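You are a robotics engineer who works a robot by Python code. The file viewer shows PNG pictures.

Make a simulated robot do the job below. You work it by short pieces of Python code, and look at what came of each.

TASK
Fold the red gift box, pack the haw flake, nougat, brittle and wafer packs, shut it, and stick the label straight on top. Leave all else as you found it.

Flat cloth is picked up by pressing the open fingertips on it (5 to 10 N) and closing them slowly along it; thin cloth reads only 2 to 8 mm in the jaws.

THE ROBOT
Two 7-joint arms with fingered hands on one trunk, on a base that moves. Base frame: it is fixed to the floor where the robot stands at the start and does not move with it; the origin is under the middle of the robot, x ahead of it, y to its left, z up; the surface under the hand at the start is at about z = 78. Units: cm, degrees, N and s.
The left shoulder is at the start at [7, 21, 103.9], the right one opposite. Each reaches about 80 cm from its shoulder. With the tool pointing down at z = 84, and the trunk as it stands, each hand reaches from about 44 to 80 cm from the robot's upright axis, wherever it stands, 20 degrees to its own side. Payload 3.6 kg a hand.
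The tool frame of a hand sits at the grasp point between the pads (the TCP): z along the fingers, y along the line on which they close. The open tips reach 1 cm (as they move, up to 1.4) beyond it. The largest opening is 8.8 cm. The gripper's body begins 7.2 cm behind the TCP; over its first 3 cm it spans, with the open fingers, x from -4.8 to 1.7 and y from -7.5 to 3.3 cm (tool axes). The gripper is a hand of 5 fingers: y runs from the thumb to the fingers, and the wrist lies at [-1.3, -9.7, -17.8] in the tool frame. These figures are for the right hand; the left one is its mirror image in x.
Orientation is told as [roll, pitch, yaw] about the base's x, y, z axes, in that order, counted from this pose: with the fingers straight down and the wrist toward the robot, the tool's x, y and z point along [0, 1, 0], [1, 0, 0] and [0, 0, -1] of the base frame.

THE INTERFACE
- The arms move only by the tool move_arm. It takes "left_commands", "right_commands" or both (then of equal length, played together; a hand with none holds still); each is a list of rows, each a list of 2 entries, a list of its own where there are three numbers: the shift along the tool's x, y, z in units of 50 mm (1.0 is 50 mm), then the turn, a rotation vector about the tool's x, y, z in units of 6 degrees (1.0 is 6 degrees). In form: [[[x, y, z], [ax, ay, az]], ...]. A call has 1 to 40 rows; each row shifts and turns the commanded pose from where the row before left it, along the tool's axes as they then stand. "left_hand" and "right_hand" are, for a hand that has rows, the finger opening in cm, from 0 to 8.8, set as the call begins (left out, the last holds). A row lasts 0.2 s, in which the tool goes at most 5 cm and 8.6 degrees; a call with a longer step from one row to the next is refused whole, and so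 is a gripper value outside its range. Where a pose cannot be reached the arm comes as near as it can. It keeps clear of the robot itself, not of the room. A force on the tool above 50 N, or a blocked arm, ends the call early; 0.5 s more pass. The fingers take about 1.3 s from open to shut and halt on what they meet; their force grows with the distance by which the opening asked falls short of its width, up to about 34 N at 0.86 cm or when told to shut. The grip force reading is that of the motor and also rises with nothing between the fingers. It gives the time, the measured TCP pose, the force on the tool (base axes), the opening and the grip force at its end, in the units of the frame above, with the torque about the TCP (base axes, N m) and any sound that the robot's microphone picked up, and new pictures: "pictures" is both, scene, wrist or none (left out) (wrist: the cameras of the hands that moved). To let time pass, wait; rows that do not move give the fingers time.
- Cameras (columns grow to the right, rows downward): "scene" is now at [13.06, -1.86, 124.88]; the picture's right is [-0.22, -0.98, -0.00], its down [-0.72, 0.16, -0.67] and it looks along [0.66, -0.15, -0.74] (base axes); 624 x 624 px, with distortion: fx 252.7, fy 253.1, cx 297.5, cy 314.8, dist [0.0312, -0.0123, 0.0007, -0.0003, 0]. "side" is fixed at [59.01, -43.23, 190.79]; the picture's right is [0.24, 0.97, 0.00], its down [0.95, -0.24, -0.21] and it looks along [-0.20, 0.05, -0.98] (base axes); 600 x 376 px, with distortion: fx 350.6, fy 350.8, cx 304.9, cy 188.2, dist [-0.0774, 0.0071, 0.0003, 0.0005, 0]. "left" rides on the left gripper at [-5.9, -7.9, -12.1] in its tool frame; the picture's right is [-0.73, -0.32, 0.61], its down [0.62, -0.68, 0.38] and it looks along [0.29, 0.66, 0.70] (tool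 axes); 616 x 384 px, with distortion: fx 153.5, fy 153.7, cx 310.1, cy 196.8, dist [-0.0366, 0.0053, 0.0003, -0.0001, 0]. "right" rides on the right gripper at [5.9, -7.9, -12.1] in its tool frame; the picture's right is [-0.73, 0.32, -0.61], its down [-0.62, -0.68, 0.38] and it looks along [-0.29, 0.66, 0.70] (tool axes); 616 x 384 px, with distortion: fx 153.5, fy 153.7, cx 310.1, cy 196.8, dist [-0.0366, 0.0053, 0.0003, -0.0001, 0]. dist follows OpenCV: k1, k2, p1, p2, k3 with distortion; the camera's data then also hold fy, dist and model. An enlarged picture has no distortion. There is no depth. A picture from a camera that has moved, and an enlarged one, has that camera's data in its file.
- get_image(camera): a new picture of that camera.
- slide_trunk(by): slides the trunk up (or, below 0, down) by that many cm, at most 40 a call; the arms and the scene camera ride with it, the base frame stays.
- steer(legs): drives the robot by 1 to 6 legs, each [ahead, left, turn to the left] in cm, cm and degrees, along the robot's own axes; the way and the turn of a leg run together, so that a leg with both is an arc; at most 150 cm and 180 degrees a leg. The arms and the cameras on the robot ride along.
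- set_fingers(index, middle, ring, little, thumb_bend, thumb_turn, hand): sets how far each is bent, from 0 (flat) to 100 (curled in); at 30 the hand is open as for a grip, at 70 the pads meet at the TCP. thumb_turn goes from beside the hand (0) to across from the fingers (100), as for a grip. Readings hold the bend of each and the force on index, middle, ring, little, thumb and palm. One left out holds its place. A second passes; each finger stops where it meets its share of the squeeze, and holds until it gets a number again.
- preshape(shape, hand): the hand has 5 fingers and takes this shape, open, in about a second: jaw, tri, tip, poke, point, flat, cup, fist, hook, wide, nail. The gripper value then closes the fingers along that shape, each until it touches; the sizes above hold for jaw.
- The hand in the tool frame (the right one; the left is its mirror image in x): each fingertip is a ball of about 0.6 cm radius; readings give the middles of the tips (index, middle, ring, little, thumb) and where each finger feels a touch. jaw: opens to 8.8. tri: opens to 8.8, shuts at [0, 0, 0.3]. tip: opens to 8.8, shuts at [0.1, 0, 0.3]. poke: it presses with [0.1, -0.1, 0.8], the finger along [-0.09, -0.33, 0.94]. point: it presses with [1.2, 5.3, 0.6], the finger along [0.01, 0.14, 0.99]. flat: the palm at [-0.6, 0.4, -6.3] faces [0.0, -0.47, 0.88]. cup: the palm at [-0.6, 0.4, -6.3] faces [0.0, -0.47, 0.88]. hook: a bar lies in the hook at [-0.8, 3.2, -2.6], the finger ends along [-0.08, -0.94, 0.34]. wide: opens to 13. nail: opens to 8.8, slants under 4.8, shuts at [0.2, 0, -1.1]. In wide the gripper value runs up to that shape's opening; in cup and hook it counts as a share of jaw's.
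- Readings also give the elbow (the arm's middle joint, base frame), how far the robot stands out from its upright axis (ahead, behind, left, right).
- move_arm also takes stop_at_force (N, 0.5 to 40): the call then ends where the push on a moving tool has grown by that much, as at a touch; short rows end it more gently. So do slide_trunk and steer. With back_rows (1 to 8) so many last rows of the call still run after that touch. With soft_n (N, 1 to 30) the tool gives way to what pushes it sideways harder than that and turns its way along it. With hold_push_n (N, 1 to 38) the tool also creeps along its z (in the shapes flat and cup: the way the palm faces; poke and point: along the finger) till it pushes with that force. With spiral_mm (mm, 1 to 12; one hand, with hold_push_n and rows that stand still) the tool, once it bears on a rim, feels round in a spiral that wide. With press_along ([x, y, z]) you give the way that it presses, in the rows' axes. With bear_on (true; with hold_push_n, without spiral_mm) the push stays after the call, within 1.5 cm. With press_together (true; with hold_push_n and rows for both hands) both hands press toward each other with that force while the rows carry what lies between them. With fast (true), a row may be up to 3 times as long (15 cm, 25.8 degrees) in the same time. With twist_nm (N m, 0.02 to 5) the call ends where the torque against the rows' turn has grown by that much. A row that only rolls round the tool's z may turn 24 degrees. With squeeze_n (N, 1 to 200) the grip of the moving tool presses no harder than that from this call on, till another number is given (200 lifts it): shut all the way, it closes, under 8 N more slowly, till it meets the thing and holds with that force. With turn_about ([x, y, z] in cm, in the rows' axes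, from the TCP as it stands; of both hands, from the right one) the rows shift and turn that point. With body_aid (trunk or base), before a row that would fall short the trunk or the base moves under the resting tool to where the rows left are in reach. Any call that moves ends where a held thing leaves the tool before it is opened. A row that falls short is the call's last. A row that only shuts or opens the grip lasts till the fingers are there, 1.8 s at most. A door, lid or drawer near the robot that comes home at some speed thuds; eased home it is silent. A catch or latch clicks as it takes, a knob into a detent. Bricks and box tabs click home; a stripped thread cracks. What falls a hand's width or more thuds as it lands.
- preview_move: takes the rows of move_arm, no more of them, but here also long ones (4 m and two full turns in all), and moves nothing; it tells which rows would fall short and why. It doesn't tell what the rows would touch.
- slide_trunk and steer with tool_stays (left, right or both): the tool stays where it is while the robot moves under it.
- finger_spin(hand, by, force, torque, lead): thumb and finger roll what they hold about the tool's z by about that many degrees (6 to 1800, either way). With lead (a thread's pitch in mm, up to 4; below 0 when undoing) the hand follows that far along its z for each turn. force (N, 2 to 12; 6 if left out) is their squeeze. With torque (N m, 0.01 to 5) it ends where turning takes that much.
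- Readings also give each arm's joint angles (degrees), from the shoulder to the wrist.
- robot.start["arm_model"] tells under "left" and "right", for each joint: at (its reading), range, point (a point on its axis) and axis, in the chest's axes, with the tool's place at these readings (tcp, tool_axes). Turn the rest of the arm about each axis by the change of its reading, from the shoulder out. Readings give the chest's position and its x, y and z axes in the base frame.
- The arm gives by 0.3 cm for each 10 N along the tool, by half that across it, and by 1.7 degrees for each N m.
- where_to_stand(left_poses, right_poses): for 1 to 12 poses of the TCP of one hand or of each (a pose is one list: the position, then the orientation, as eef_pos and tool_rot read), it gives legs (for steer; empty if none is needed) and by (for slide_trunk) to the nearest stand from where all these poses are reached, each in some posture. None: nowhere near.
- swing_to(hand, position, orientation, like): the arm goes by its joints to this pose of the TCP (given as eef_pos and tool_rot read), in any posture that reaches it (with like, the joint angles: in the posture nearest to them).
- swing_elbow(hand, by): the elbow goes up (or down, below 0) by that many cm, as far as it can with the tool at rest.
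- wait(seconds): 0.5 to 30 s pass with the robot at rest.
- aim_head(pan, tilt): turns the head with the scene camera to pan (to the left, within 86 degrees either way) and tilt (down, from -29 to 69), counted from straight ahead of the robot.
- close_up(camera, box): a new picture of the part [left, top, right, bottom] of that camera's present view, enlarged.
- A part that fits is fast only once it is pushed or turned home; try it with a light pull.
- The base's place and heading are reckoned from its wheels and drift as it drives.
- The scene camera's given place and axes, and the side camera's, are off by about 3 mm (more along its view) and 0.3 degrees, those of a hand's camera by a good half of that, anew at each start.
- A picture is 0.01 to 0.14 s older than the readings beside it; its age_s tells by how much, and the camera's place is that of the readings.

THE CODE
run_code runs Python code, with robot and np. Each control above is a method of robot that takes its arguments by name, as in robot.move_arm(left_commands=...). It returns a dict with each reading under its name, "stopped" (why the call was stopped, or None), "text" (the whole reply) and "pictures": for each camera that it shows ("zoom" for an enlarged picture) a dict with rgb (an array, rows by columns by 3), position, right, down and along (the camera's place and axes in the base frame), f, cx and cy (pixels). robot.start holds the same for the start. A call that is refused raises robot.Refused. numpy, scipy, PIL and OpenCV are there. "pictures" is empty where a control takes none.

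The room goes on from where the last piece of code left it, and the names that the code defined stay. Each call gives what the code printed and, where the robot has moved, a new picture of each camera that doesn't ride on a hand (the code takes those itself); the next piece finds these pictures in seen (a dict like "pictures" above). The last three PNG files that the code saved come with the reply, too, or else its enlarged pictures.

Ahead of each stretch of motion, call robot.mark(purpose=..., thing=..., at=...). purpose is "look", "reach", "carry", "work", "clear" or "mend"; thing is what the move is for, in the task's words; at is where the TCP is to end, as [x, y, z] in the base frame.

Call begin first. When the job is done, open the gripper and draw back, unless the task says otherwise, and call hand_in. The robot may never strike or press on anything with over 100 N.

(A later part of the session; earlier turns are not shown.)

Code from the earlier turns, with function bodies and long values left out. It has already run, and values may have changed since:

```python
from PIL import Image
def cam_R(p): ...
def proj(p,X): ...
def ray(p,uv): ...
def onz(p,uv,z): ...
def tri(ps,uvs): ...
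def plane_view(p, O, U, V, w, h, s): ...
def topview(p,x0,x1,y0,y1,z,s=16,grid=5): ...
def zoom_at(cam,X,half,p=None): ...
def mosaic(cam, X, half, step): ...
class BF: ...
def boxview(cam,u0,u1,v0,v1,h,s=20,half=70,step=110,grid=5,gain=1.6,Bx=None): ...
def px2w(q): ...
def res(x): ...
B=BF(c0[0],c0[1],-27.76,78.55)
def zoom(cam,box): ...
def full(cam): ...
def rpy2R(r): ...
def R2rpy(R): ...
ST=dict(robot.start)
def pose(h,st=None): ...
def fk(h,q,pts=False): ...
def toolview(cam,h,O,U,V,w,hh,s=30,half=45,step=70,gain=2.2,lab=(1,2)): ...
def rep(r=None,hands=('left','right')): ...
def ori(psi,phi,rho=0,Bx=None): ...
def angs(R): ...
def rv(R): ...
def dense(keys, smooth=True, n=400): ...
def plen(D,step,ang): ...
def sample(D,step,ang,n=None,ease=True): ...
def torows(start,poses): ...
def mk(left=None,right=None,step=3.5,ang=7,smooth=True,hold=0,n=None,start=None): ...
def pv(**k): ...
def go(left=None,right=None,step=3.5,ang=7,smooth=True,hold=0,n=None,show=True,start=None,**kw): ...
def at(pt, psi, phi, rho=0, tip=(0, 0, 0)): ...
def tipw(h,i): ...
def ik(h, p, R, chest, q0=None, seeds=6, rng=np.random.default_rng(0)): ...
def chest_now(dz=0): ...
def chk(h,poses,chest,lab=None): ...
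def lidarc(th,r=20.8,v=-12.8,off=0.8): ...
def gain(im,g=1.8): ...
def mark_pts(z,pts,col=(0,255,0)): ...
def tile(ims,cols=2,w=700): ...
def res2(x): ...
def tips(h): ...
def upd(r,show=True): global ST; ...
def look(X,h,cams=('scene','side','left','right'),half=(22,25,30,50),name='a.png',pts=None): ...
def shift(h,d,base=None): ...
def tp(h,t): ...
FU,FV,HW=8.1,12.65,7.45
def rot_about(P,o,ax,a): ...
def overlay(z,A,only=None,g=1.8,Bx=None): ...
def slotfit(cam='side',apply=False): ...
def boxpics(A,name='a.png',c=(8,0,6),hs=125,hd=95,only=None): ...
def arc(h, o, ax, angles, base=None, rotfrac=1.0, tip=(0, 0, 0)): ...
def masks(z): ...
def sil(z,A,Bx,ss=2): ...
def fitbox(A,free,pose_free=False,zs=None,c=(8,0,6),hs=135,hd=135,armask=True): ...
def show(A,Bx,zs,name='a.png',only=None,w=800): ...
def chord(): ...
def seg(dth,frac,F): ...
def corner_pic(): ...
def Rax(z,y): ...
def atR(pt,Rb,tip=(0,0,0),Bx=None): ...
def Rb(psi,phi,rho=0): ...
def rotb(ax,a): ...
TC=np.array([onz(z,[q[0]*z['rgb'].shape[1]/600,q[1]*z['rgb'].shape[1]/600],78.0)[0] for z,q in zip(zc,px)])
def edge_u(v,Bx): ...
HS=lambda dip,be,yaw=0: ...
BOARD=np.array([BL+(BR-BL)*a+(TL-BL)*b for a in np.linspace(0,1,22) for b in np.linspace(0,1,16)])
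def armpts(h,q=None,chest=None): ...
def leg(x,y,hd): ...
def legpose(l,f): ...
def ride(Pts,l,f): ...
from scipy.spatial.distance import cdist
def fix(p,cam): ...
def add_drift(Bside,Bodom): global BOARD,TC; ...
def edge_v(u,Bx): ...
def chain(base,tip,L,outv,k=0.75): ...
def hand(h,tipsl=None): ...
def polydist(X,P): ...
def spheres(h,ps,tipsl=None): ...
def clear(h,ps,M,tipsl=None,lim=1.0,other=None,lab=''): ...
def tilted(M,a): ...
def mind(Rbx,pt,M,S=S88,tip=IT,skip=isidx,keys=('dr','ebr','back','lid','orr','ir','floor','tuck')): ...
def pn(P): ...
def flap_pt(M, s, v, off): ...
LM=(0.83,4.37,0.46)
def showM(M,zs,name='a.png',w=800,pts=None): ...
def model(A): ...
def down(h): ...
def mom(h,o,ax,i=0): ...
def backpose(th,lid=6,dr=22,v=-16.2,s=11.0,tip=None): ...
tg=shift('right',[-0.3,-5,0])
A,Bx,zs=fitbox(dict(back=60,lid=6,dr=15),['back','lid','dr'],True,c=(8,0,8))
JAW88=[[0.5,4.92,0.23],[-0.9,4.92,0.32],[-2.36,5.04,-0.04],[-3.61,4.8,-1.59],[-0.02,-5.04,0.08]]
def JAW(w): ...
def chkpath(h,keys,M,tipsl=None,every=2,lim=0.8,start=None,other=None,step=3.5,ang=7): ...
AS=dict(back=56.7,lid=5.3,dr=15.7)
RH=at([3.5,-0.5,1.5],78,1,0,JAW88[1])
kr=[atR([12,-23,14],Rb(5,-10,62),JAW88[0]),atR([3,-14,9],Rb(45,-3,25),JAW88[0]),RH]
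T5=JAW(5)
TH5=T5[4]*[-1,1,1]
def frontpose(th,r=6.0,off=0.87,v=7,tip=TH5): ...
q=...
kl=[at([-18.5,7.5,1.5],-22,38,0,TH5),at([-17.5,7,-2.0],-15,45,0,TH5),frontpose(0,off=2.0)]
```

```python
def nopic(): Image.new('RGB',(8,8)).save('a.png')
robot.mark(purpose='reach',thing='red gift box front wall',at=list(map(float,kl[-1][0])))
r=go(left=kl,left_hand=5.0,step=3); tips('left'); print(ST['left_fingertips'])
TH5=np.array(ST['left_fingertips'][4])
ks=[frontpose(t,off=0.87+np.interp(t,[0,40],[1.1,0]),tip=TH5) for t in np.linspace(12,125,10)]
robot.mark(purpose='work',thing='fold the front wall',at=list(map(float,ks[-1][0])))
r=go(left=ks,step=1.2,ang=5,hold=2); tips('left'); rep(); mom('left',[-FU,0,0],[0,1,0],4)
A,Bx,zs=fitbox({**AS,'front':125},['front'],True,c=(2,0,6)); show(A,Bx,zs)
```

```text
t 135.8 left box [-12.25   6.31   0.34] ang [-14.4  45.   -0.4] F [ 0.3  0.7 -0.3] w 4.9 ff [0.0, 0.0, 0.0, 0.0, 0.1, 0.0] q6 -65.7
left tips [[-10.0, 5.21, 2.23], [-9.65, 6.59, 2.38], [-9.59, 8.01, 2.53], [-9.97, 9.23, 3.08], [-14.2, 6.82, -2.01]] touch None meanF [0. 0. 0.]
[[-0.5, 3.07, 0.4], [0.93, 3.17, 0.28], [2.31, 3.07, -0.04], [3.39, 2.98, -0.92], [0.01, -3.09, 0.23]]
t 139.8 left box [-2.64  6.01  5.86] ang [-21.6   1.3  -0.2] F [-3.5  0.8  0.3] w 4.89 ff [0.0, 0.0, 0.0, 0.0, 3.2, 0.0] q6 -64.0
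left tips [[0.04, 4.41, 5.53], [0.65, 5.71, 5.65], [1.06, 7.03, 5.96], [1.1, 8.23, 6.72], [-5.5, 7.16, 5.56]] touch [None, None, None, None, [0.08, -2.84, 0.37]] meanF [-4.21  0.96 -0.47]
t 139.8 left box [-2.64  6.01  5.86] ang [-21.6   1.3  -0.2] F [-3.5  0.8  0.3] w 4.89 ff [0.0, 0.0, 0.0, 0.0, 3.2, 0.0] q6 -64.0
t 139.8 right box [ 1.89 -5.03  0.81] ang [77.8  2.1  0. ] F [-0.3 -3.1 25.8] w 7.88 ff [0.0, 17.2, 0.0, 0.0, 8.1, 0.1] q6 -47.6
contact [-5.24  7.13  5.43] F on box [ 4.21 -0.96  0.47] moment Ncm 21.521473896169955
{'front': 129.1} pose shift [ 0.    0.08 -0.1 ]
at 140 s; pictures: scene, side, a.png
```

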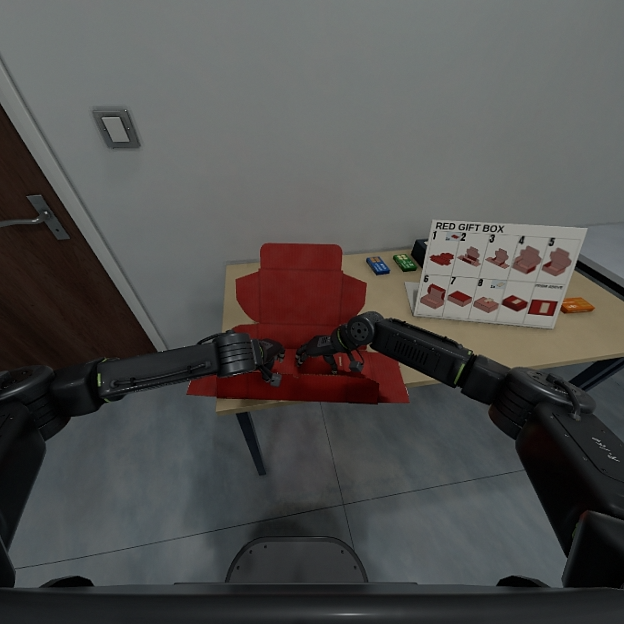

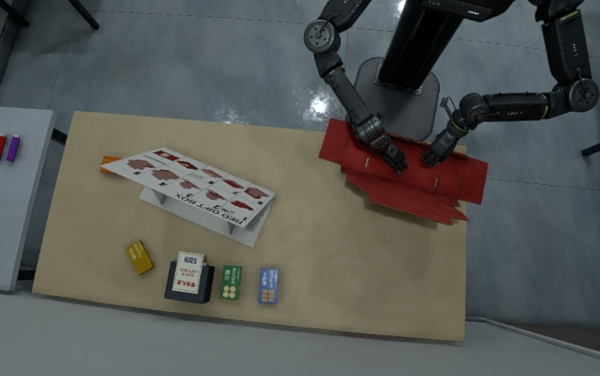

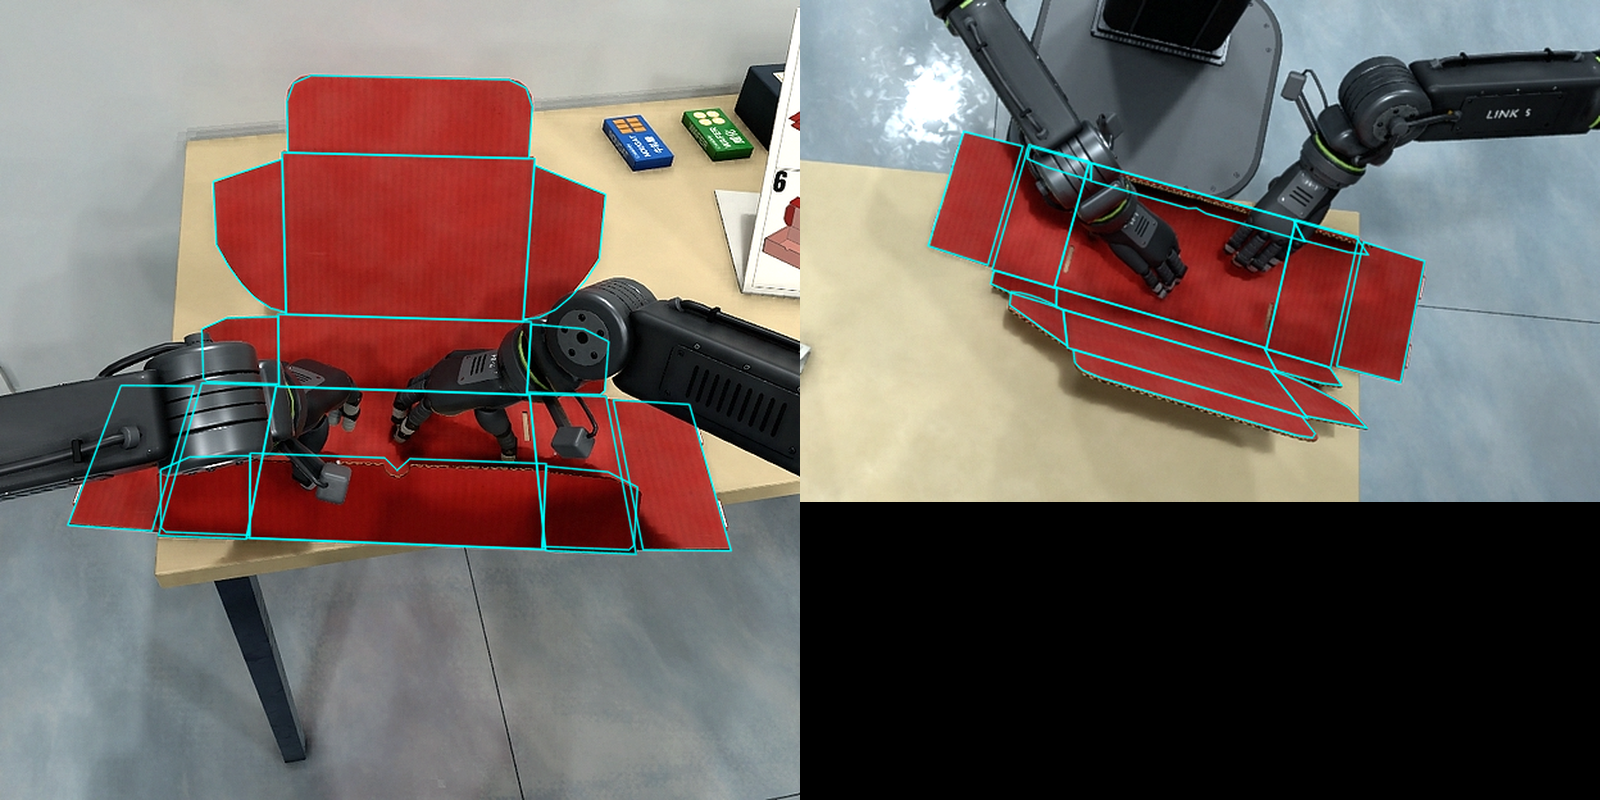

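```python
ks=[frontpose(t,off=0.6,tip=TH5) for t in np.linspace(130,160,6)]
robot.mark(purpose='work',thing='crease the front wall',at=list(map(float,ks[-1][0])))
r=go(left=ks,step=0.4,ang=5,hold=2,stop_at_force=12); tips('left'); rep()
c=tp('left',ST['left_touch'][4]); F=-np.array(ST['left_contact_force'])@B.R; print(c,np.degrees(np.arctan2(c[2],-(c[0]+FU))),np.cross(c-[-FU,0,0],F)[1])
zs=[zoom_at('scene',B.w([-5,0,3]),100),zoom_at('right',B.w([-5,-5,3]),170)]; show({**AS,'front':140},B,zs,only=('front','efl','efr','floor'))
```

```text
STOPPED: stopped in row 11 (left hand): the force on the tool changed by as much as was asked; the commanded pose now lies on the row's line, as far along as the tool got
t 143.2 left box [-0.59  5.71  4.16] ang [-22.  -6.   0.] F [-7.7  3.3  4.5] w 5.22 ff [0.0, 0.1, 0.0, 0.0, 7.9, 0.1] q6 -64.4
left tips [[2.02, 4.12, 3.44], [2.66, 5.4, 3.55], [3.11, 6.7, 3.88], [3.59, 7.81, 4.78], [-3.77, 6.99, 4.16]] touch [None, None, None, None, [0.13, -3.34, 0.58]] meanF [0. 0. 0.]
STOPPED: stopped in row 11 (left hand): the force on the tool changed by as much as was asked; the commanded pose now lies on the row's line, as far along as the tool got
t 143.2 left box [-0.59  5.71  4.16] ang [-22.  -6.   0.] F [-7.7  3.3  4.5] w 5.22 ff [0.0, 0.1, 0.0, 0.0, 7.9, 0.1] q6 -64.4
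t 143.2 right box [ 1.67 -5.06  0.76] ang [77.8  2.1 -0.2] F [ 1.8 -2.2 23.2] w 7.87 ff [0.1, 15.3, 0.0, 0.1, 8.7, 0.0] q6 -47.6
[-3.67  7.1   3.93] 138.39077765962116 50.20831534868341
at 144 s; pictures: scene, side, a.png
```

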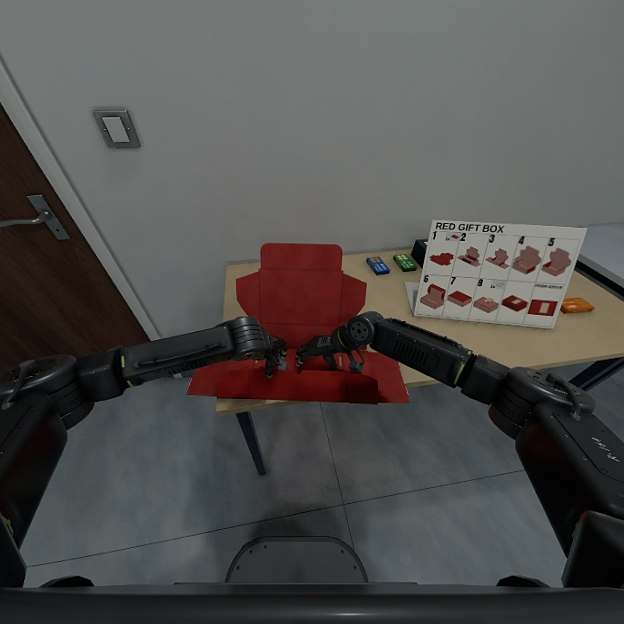

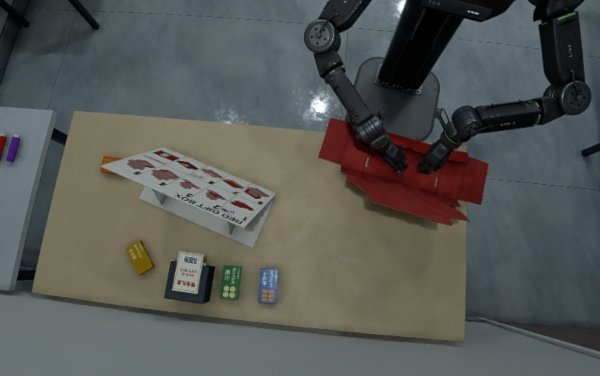

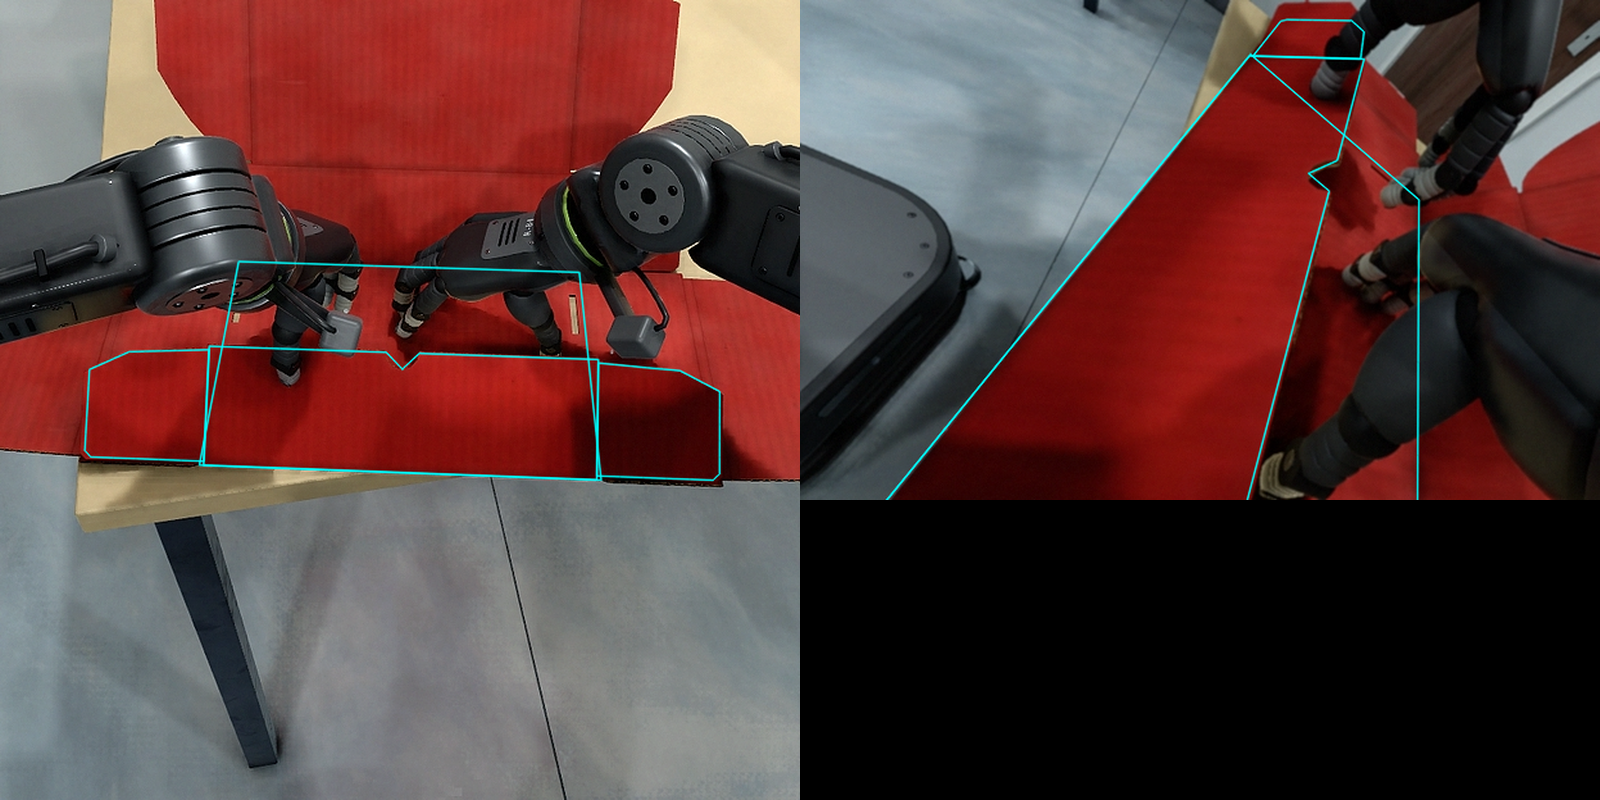

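```python
ks=[frontpose(t,off=0.8,tip=TH5) for t in np.linspace(125,58,6)]
ks.append(at([-13.5,10,7.5],-18,22,0,TH5))
robot.mark(purpose='clear',thing='red gift box front wall',at=list(map(float,ks[-1][0])))
pv(left=ks)
r=go(left=ks,step=1.5,ang=5); tips('left')
A,Bx,zs=fitbox({**AS,'front':66},['front','efl','efr'],True,c=(0,0,6)); show(A,Bx,zs)
```

```text
every row is in reach
left fingertips at the last pose, as now bent (base frame): [[31.2, 8.1, 87.5], [32.2, 9.1, 87.6], [33.2, 10.1, 87.9], [33.8, 11.2, 88.7], [27.6, 12.9, 85.1]]
t 147.0 left box [-10.81   9.12   8.38] ang [-17.7  22.8   0.3] F [-0.4 -0.1  0.6] w 5.01 ff [0.0, 0.1, 0.0, 0.0, 0.0, 0.0] q6 -66.2
left tips [[-8.12, 7.73, 9.2], [-7.64, 9.08, 9.35], [-7.43, 10.46, 9.62], [-7.46, 11.73, 10.43], [-13.54, 9.98, 6.92]] touch None meanF [0. 0. 0.]
{'front': 76.6, 'efl': -0.7, 'efr': 0.0} pose shift [ 0.06  0.09 -0.1 ]
at 148 s; pictures: scene, side, a.png
```

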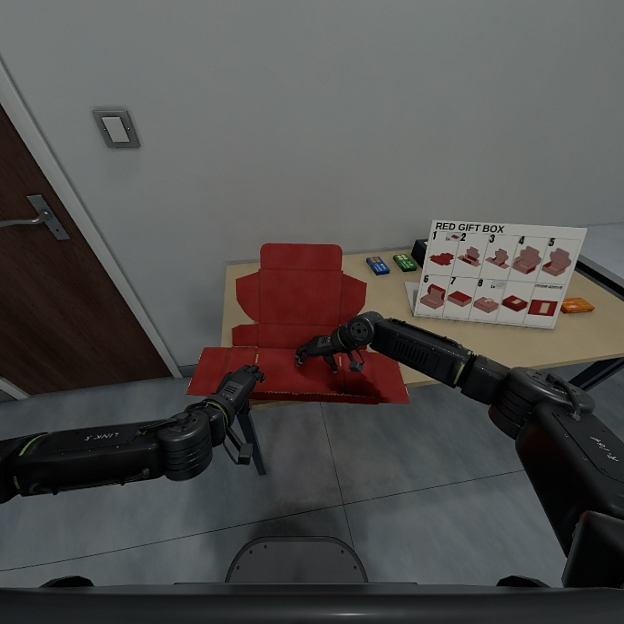

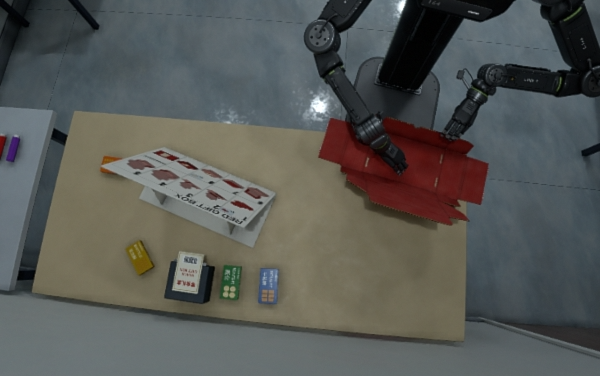

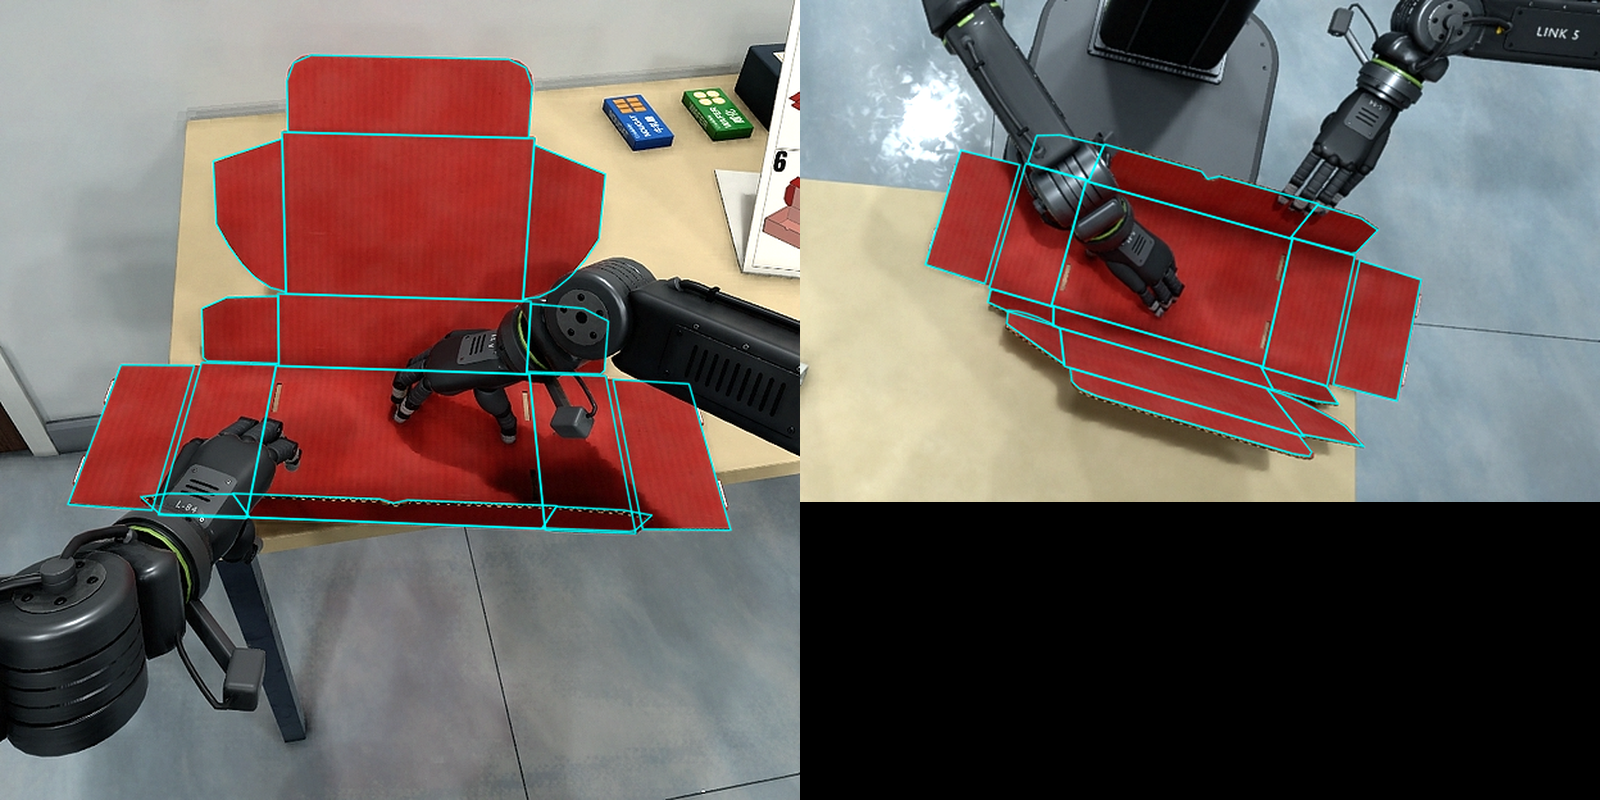

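```python
B.set(Bx.x,Bx.y,Bx.a); AS=dict(back=56.7,lid=5.3,dr=15.7,front=76.6)
def earpt(side,wall,th,dl,l,s,off):
    # side +1 left, -1 right; wall -1 front, +1 back
    t=np.radians(th);d=np.radians(dl); es=np.array([wall*np.cos(t),0,np.sin(t)]); n=np.array([-wall*np.sin(t),0,np.cos(t)]); ex=np.array([0,side,0.])
    return np.array([wall*FU,side*12.38,-0.1])+es*s+ex*(l*np.cos(d)+off*np.sin(d))+n*(l*np.sin(d)-off*np.cos(d))
ILJ=(-0.5,4.95,0.23)
def fear(dl,th=None,off=0.75,l=5.2,s=2.9):
    th=np.interp(dl,[0,20,60,90,140],[77,85,82,77,70]) if th is None else th
    return at(earpt(1,-1,th,dl,l,s,off),np.interp(dl,[0,60,140],[-22,-20,-8]),np.interp(dl,[0,90,140],[8,8,14]),0,ILJ),th
q=ST['left_joint angles']; RO=spheres('right',pose('right'))[:2]
for dl in(0,30,60,90,115,140):
    ps,th=fear(dl); q,e,m=ik('left',*ps,chest_now(),q,1); clear('left',ps,model({**AS,'front':th,'efl':dl}),JAW88,lim=0.6,other=RO,lab='%d ik %.1f %.0f'%(dl,e,m))
kl=[at([-12,14.5,9.3],-22,14,0,ILJ),at([-12.3,17.4,6],-22,10,0,ILJ),at([-11.2,17.6,2.9],-22,8,0,ILJ)]
chkpath('left',kl,model(AS),lambda f:JAW(min(8.8,5+8*f)),other=RO); pv(left=kl+[fear(d)[0] for d in range(0,141,20)]); nopic()
```

```text
0 ik 0.0 12 middle1-efl -0.9, middle2-efl -0.9, middle3-efl -0.9, ring3-efl -0.4, ring2-efl -0.3, index2-efl -0.3, index3-efl -0.3, ring1-efl -0.2, index1-efl -0.1
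30 ik 0.0 16 index2-efl -0.2, index3-efl -0.2, middle2-efl 0.0, middle3-efl 0.0, index1-efl 0.2, middle1-efl 0.3, ring3-efl 0.4, ring2-efl 0.4
60 ik 0.0 18 index2-efl -0.2, index3-efl -0.2, index1-efl -0.0
90 ik 0.0 17 index1-efl -0.2, index2-efl -0.2, index3-efl -0.2
115 ik 0.0 15 index1-efl -0.3, index2-efl -0.2, index3-efl -0.1
140 ik 0.0 10 index1-efl -0.5, index2-efl -0.2, index3-efl -0.1
left 6 rows; near: {'efl': (0.2, 'ring2', '6/6')}
left hand would fall short: row 3 (row 3: joint 4 at its end (1 is at the shoulder); short by 3.0 cm and 3.0 degrees; another posture of the arm reaches the last pose; with body_aid the robot looks for a place from which the rows are in reach)
left fingertips at the last pose, as now bent (base frame): [[32.9, 8.9, 81.6], [33.7, 10.0, 81.7], [34.5, 11.1, 82.0], [35.0, 12.2, 82.9], [28.4, 13.1, 80.3]]
at 150 s; pictures: scene, side, a.png
```

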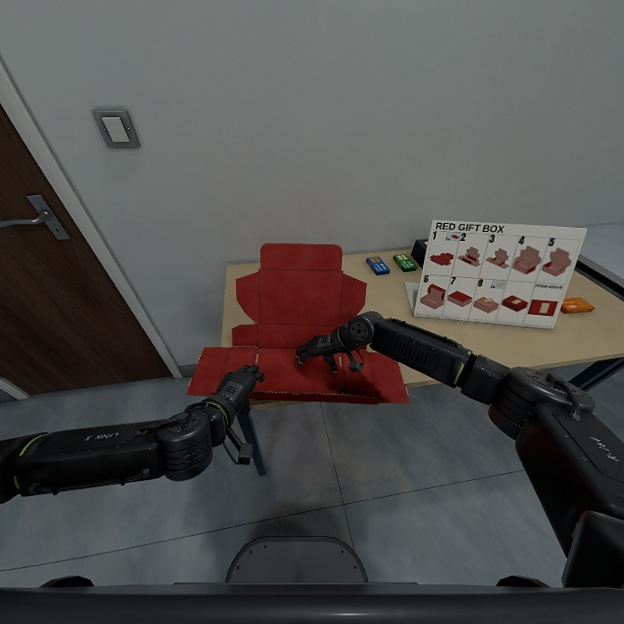

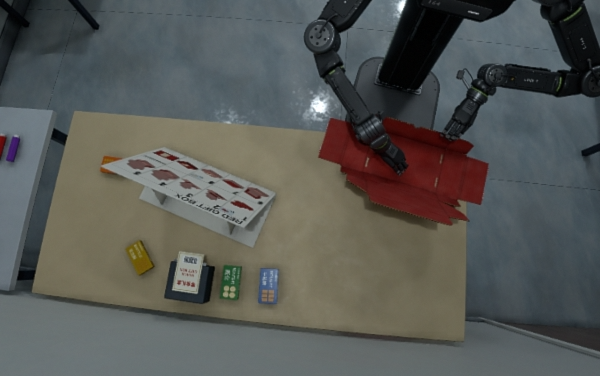

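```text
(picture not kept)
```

```python
def fear(dl,th=None,s=2.9):
    th=np.interp(dl,[0,20,60,90,140],[77,85,82,77,70]) if th is None else th
    off=np.interp(dl,[0,45],[3.4,0.7]); l=np.interp(dl,[0,60],[4.2,5.2])
    return at(earpt(1,-1,th,dl,l,s,off),np.interp(dl,[0,60,140],[-48,-35,-15]),np.interp(dl,[0,90,140],[3,5,12]),0,ILJ),th
q=ST['left_joint angles']
for dl in(0,15,30,45,60,90,115,140):
    ps,th=fear(dl); q,e,m=ik('left',*ps,chest_now(),q,1); clear('left',ps,model({**AS,'front':th,'efl':dl}),JAW88,lim=0.3,other=RO,lab='%d ik %.1f %.0f'%(dl,e,m))
kl=[at([-12,13.5,9.2],-42,8,0,ILJ),at([-14.0,16.3,6.5],-50,3,0,ILJ),at([-13.2,16.6,2.9],-48,3,0,ILJ)]
chkpath('left',kl,model(AS),lambda f:JAW(min(8.8,5+8*f)),other=RO); r=pv(left=kl+[fear(d)[0] for d in range(0,141,20)]); nopic()
```

```text
0 ik 0.0 18 little2-efl -0.9, little3-efl -0.9, little1-efl -0.1, ring1-efl -0.1, ring2-efl -0.1, ring3-efl 0.1
15 ik 0.0 20 little3-efl -0.1, little2-efl -0.0, ring2-efl 0.0, ring3-efl 0.0, ring1-efl 0.2
30 ik 0.0 23 ring2-efl 0.0, ring3-efl 0.0, middle2-efl 0.3, middle3-efl 0.3
45 ik 0.0 24 index2-efl -0.3, index3-efl -0.3, middle2-efl -0.2, middle3-efl -0.2, index1-efl -0.1, middle1-efl -0.0, ring2-efl 0.1, ring3-efl 0.1
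60 ik 0.0 24 index2-efl -0.3, index3-efl -0.3, index1-efl -0.1, middle2-efl 0.3, middle3-efl 0.3
90 ik 0.0 21 index2-efl -0.3, index3-efl -0.3, index1-efl -0.2
115 ik 0.0 17 index2-efl -0.2, index3-efl -0.2, index1-efl -0.1
140 ik 0.0 14 index1-efl -0.3, index3-efl -0.2, index2-efl -0.1
left 8 rows; near: {'efl': (-0.0, 'little2', '8/8')}
every row is in reach
left fingertips at the last pose, as now bent (base frame): [[32.9, 9.0, 81.7], [33.9, 10.0, 81.7], [34.9, 11.1, 82.0], [35.5, 12.1, 82.9], [29.0, 13.8, 80.5]]
at 152 s; pictures: scene, side, a.png
```

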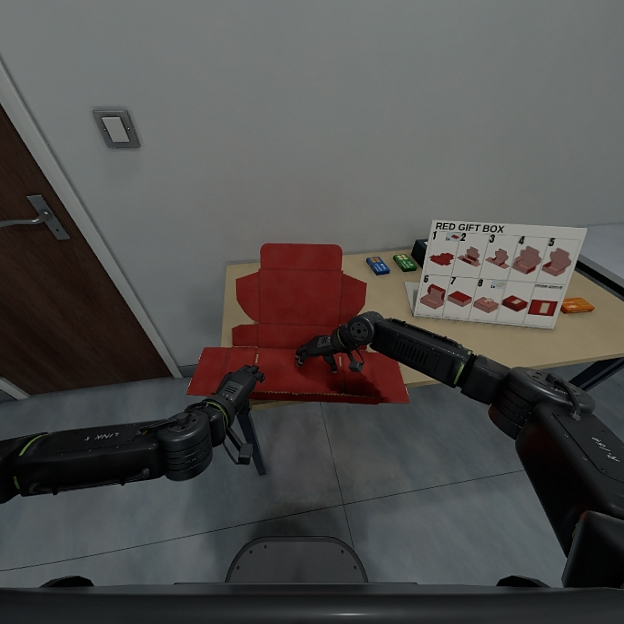

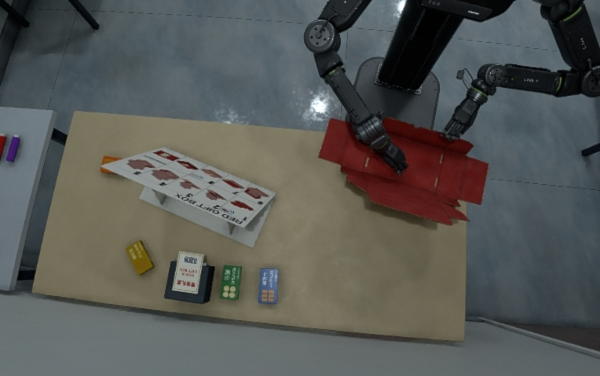

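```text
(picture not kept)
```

```python
kl[1]=at([-14.4,16.3,6.5],-50,3,0,ILJ); kl[2]=at([-13.7,16.6,2.9],-48,3,0,ILJ)
robot.mark(purpose='reach',thing='front left ear of the box',at=list(map(float,kl[-1][0])))
r=go(left=kl,left_hand=8.8,step=3)
ks=[fear(d)[0] for d in np.linspace(10,130,9)]
robot.mark(purpose='work',thing='fold the front left ear in',at=list(map(float,ks[-1][0])))
r=go(left=ks,step=1.2,ang=5,hold=2); tips('left'); print(ST['left_finger forces'])
zs=[zoom_at('scene',B.w([-6,10,4]),55),zoom_at('left',B.w([-6,10,4]),110)]; show({**AS,'front':72,'efl':130},B,zs,only=('front','efl','floor'))
```

```text
t 154.1 left box [-16.48  20.85   2.92] ang [-48.4   3.1  -0. ] F [ 0.2 -0.5  1.2] w 8.24 ff [0.0, 0.1, 0.0, 0.0, 0.0, 0.0] q6 -25.9
t 158.1 left box [-9.43 11.41  3.41] ang [-17.1  10.6  -0.2] F [0.2 1.  1.2] w 8.78 ff [1.0, 0.1, 0.0, 0.0, 0.1, 0.0] q6 -60.9
left tips [[-4.74, 9.41, 4.13], [-4.36, 10.91, 4.04], [-3.91, 12.09, 4.33], [-4.1, 13.53, 5.81], [-14.14, 12.91, 2.37]] touch [[-1.3, 3.29, -3.38], None, None, None, None] meanF [0.26 1.22 0.2 ]
[1.0, 0.1, 0.0, 0.0, 0.1, 0.0]
at 159 s; pictures: scene, side, a.png
```

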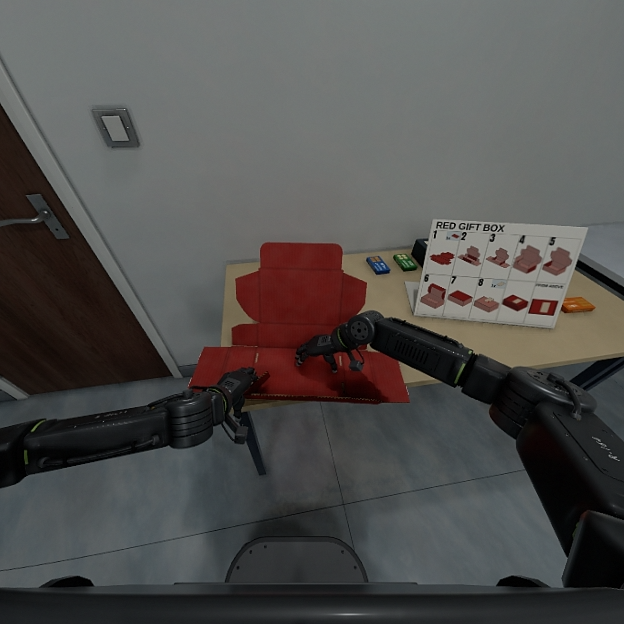

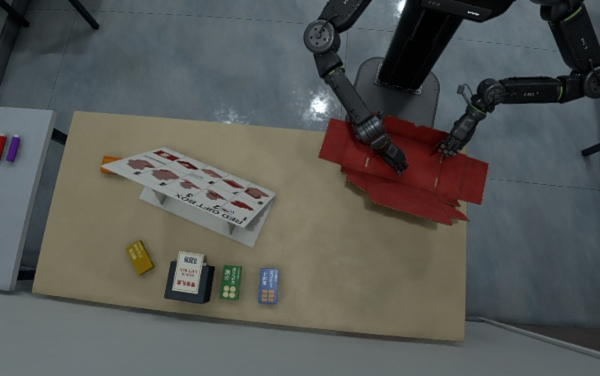

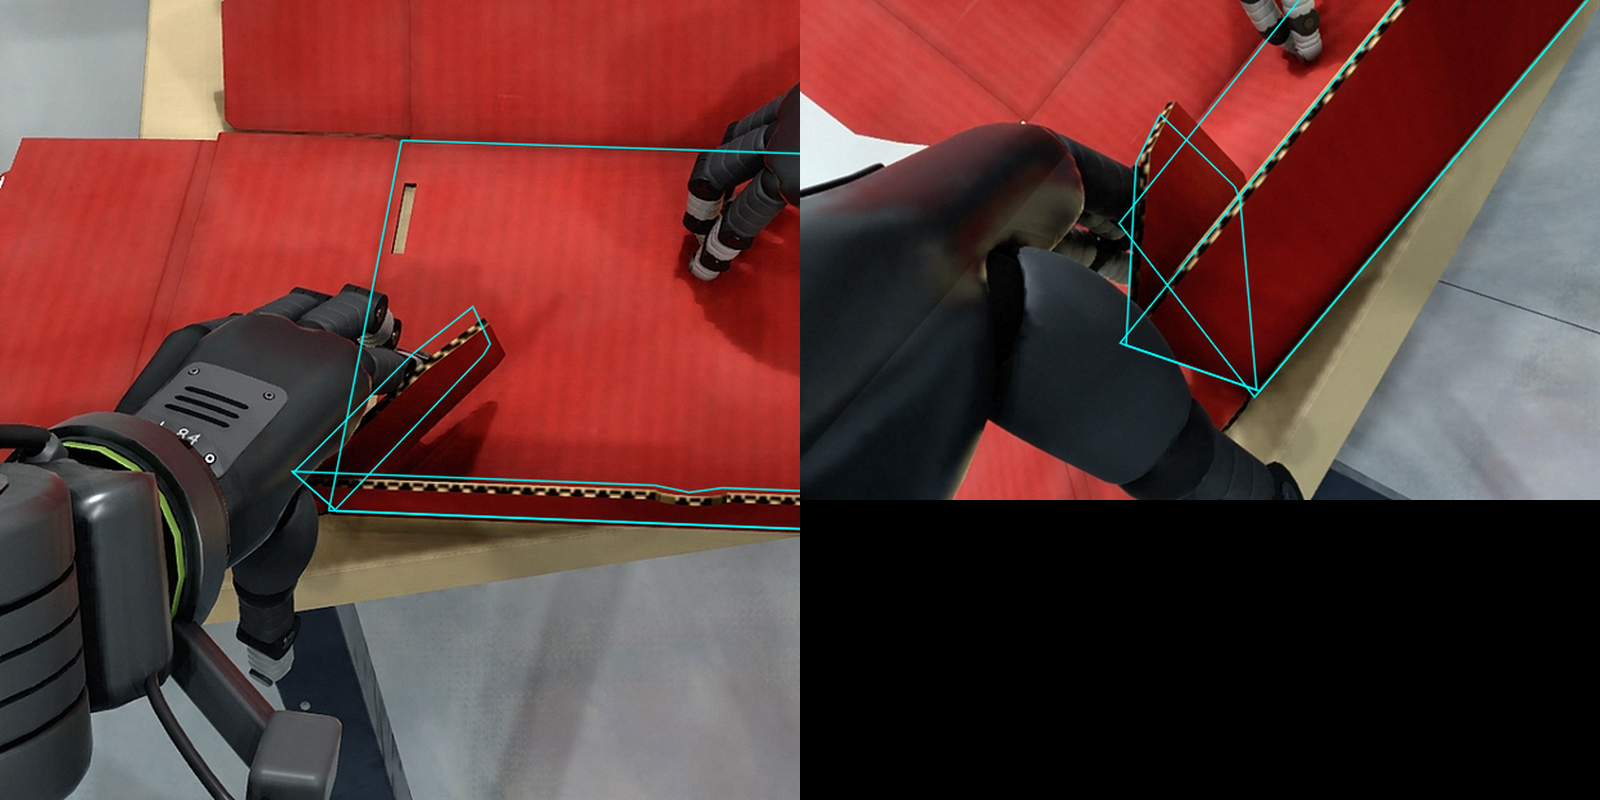

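```python
def wallpt(wall,th,s,n,v):
    t=np.radians(th); return np.array([wall*FU,v,-0.1])+np.array([wall*np.cos(t),0,np.sin(t)])*s+np.array([-wall*np.sin(t),0,np.cos(t)])*n
tg=at(wallpt(-1,75,3.6,1.2,8.9),-3,14,0)
robot.mark(purpose='work',thing='crease the front left ear',at=list(map(float,tg[0])))
r=go(left=[tg],n=4,hold=7,left_hand=0,squeeze_n=6); tips('left'); print(ST['left_finger forces'],ST['left_gripper_force'])
zs=[zoom_at('scene',B.w([-6,10,4]),55),zoom_at('left',B.w([-6,10,4]),110)]; show({**AS,'front':75,'efl':140},B,zs,only=('front','efl','floor'))
```

```text
t 161.6 left box [-7.81  8.94  3.59] ang [-3.1 14.   0. ] F [0.6 1.1 0.5] w 4.24 ff [0.2, 0.1, 0.0, 0.1, 0.0, 0.0] q6 -78.2
left tips [[-3.76, 8.24, 4.28], [-5.56, 9.86, 3.71], [-6.56, 11.21, 3.76], [-6.52, 12.5, 4.97], [-10.01, 9.11, 2.7]] touch [[-1.2, 3.3, -3.2], None, None, None, None] meanF [0.3  0.55 0.4 ]
[0.2, 0.1, 0.0, 0.1, 0.0, 0.0] 0.1
at 162 s; pictures: scene, side, a.png
```

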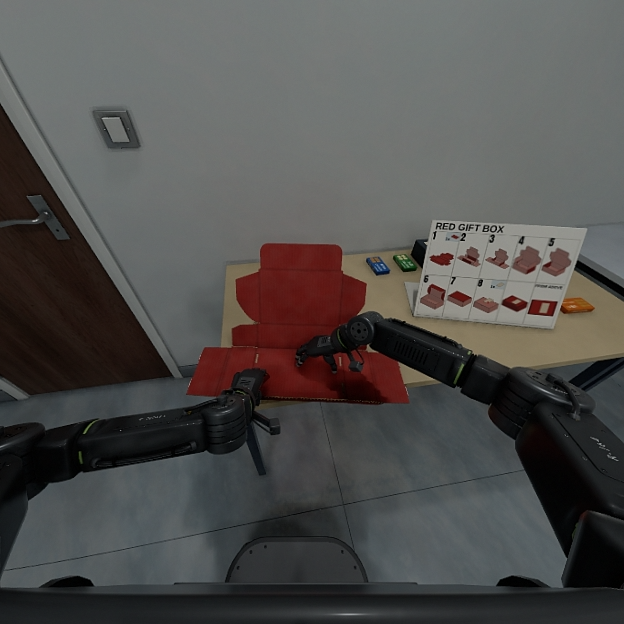

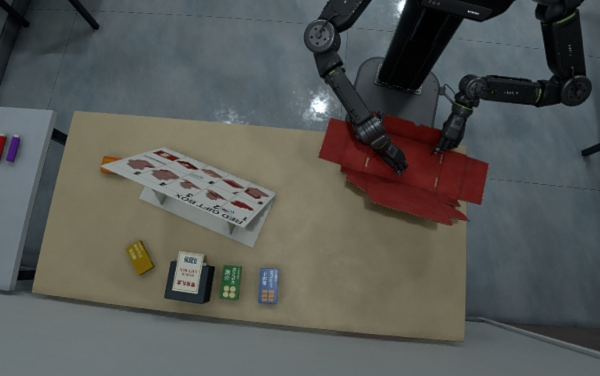

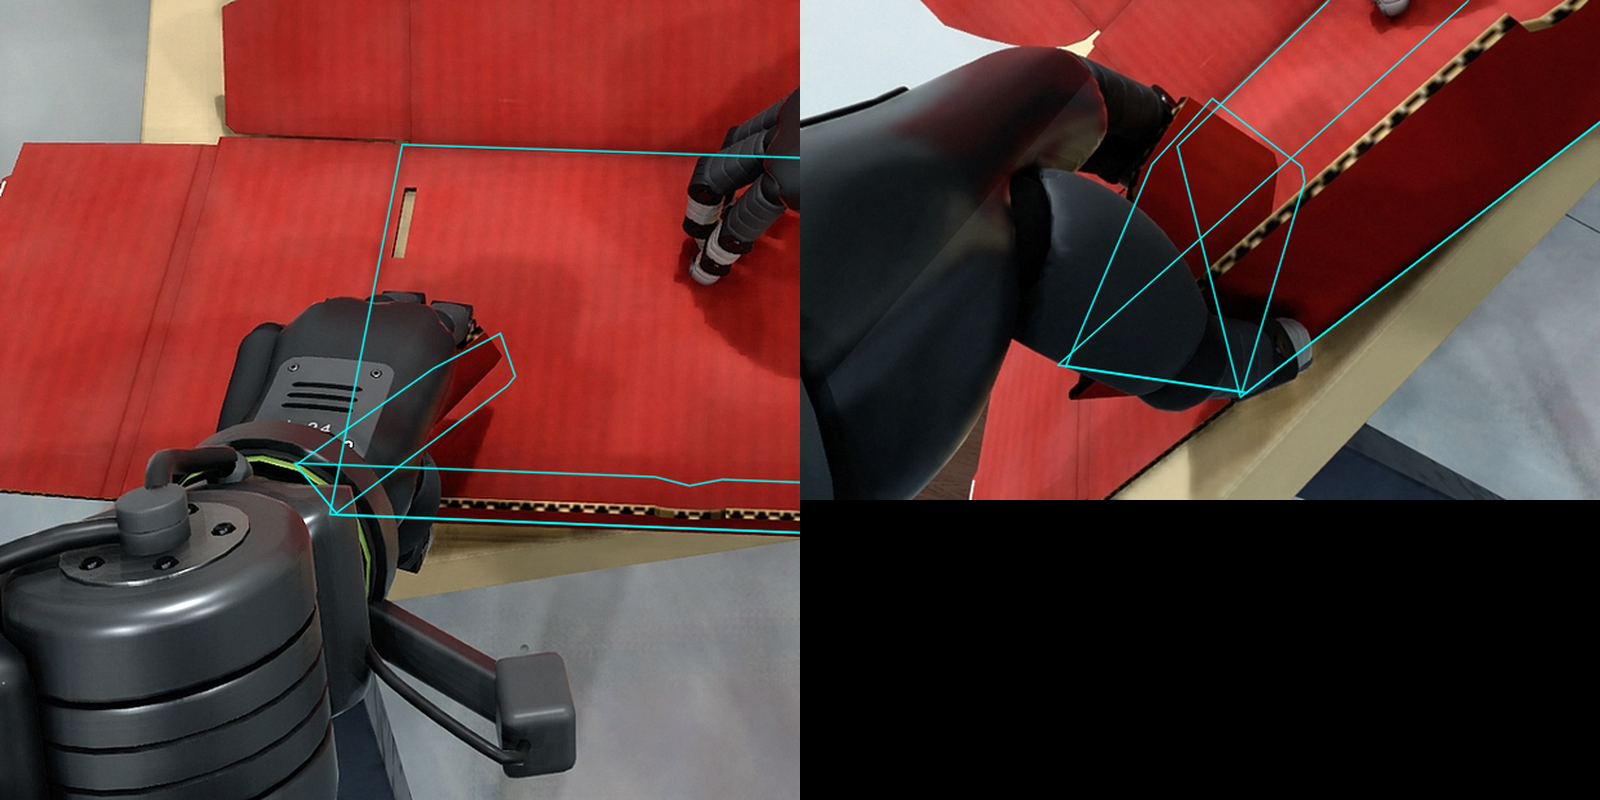

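```python
r=upd(robot.wait(seconds=2),False); tips('left'); print(ST['left_finger forces'],ST['left_gripper_force'],ST['left_grip_width'])
zs=[zoom_at('scene',B.w([-6,10,4]),55),zoom_at('left',B.w([-6,10,4]),110)]; show({**AS,'front':72,'efl':140},B,zs,only=('front','efl','floor'))
```

```text
left tips [[-4.59, 8.27, 4.03], [-6.03, 9.85, 3.6], [-5.56, 11.15, 4.13], [-5.65, 12.36, 5.18], [-9.33, 9.02, 3.06]] touch [None, [0.59, 1.28, 0.34], None, None, [-0.03, -1.13, 0.13]] meanF [-1.04  0.84  0.15]
[0.0, 1.1, 0.1, 0.0, 2.7, 0.0] 5.2 3.13
at 167 s; pictures: scene, side, a.png
```

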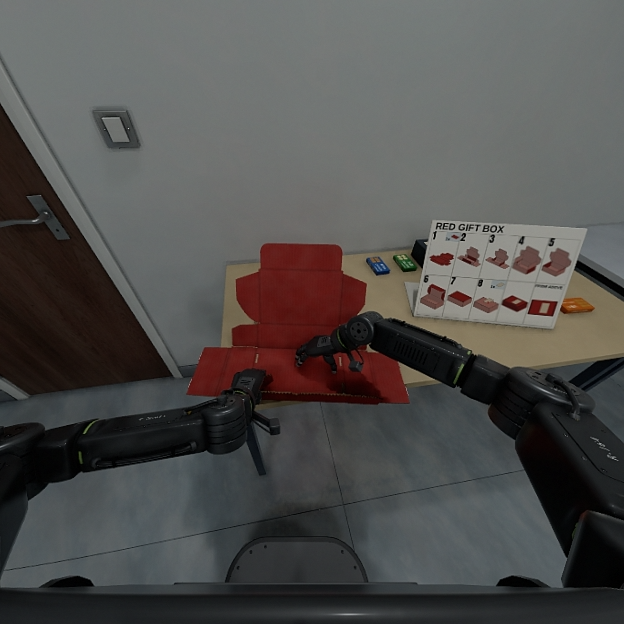

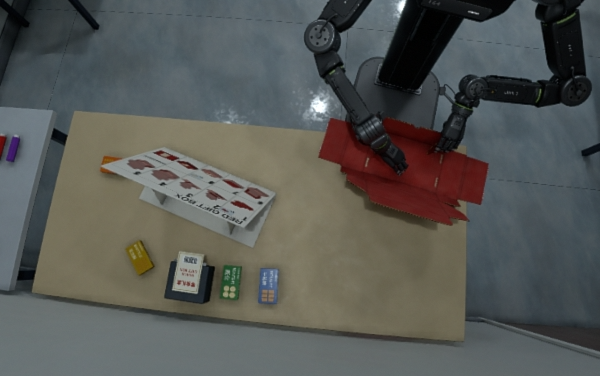

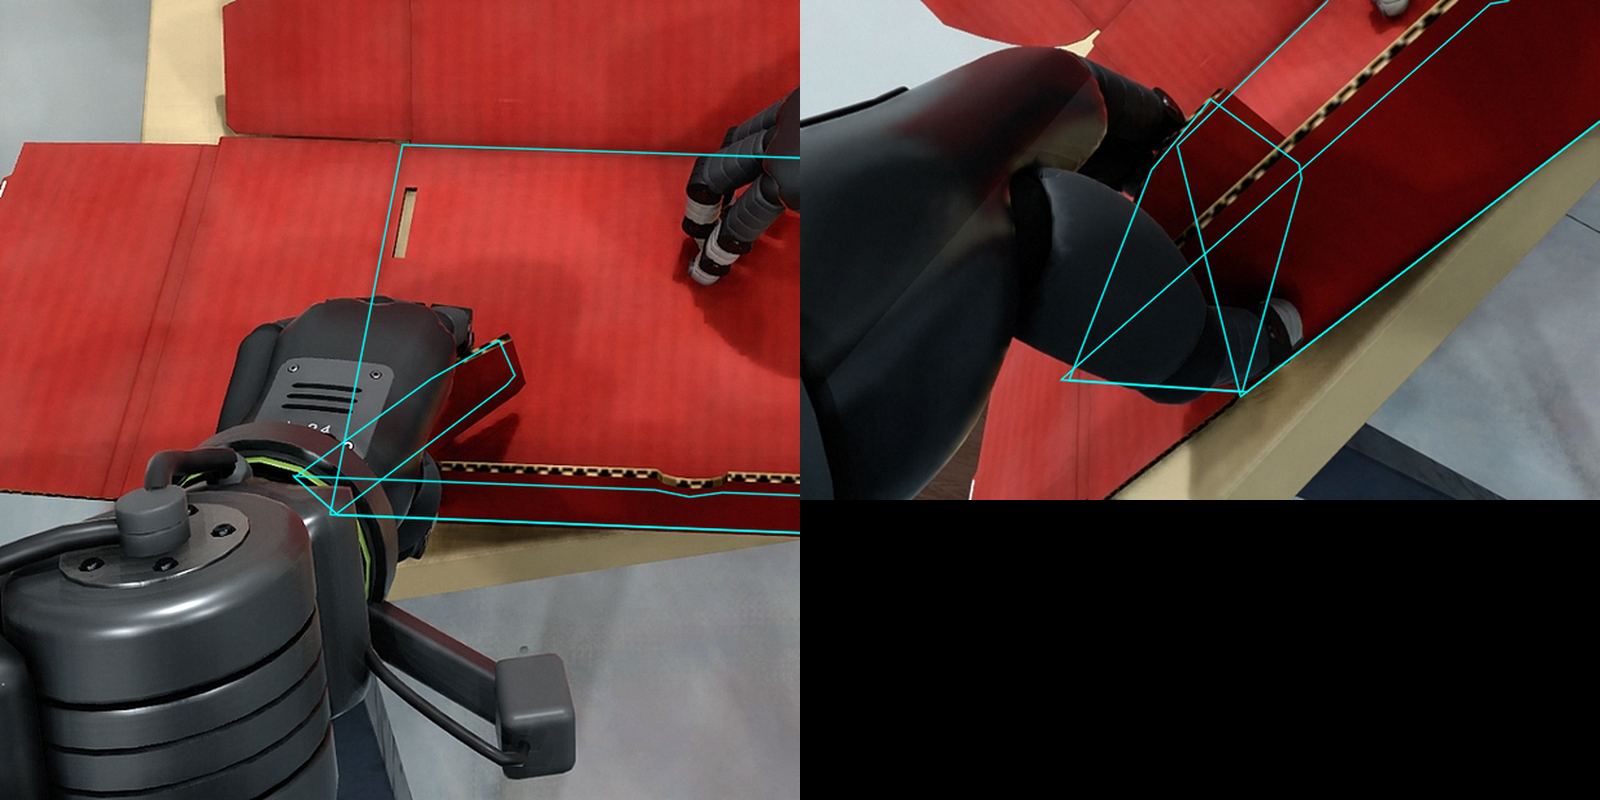

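```python
Z=[[[0,0,0],[0,0,0]]]
r=upd(robot.move_arm(left_commands=Z*8,left_hand=0,squeeze_n=14),False); tips('left'); print(ST['left_finger forces'],ST['left_gripper_force'],ST['left_grip_width'])
zs=[zoom_at('scene',B.w([-6,10,4]),55),zoom_at('left',B.w([-6,10,4]),110)]; show({**AS,'front':78,'efl':143},B,zs,only=('front','efl','floor'))
```

```text
left tips [[-5.05, 8.43, 3.97], [-6.44, 9.72, 3.55], [-5.93, 11.12, 4.03], [-5.95, 12.39, 5.11], [-8.94, 8.89, 3.0]] touch [None, [0.76, 0.92, 0.22], None, None, [-0.05, -0.71, 0.22]] meanF [-1.33  0.76  0.1 ]
[0.0, 1.3, 0.1, 0.0, 3.3, 0.0] 6.2 2.46
at 171 s; pictures: scene, side, a.png
```

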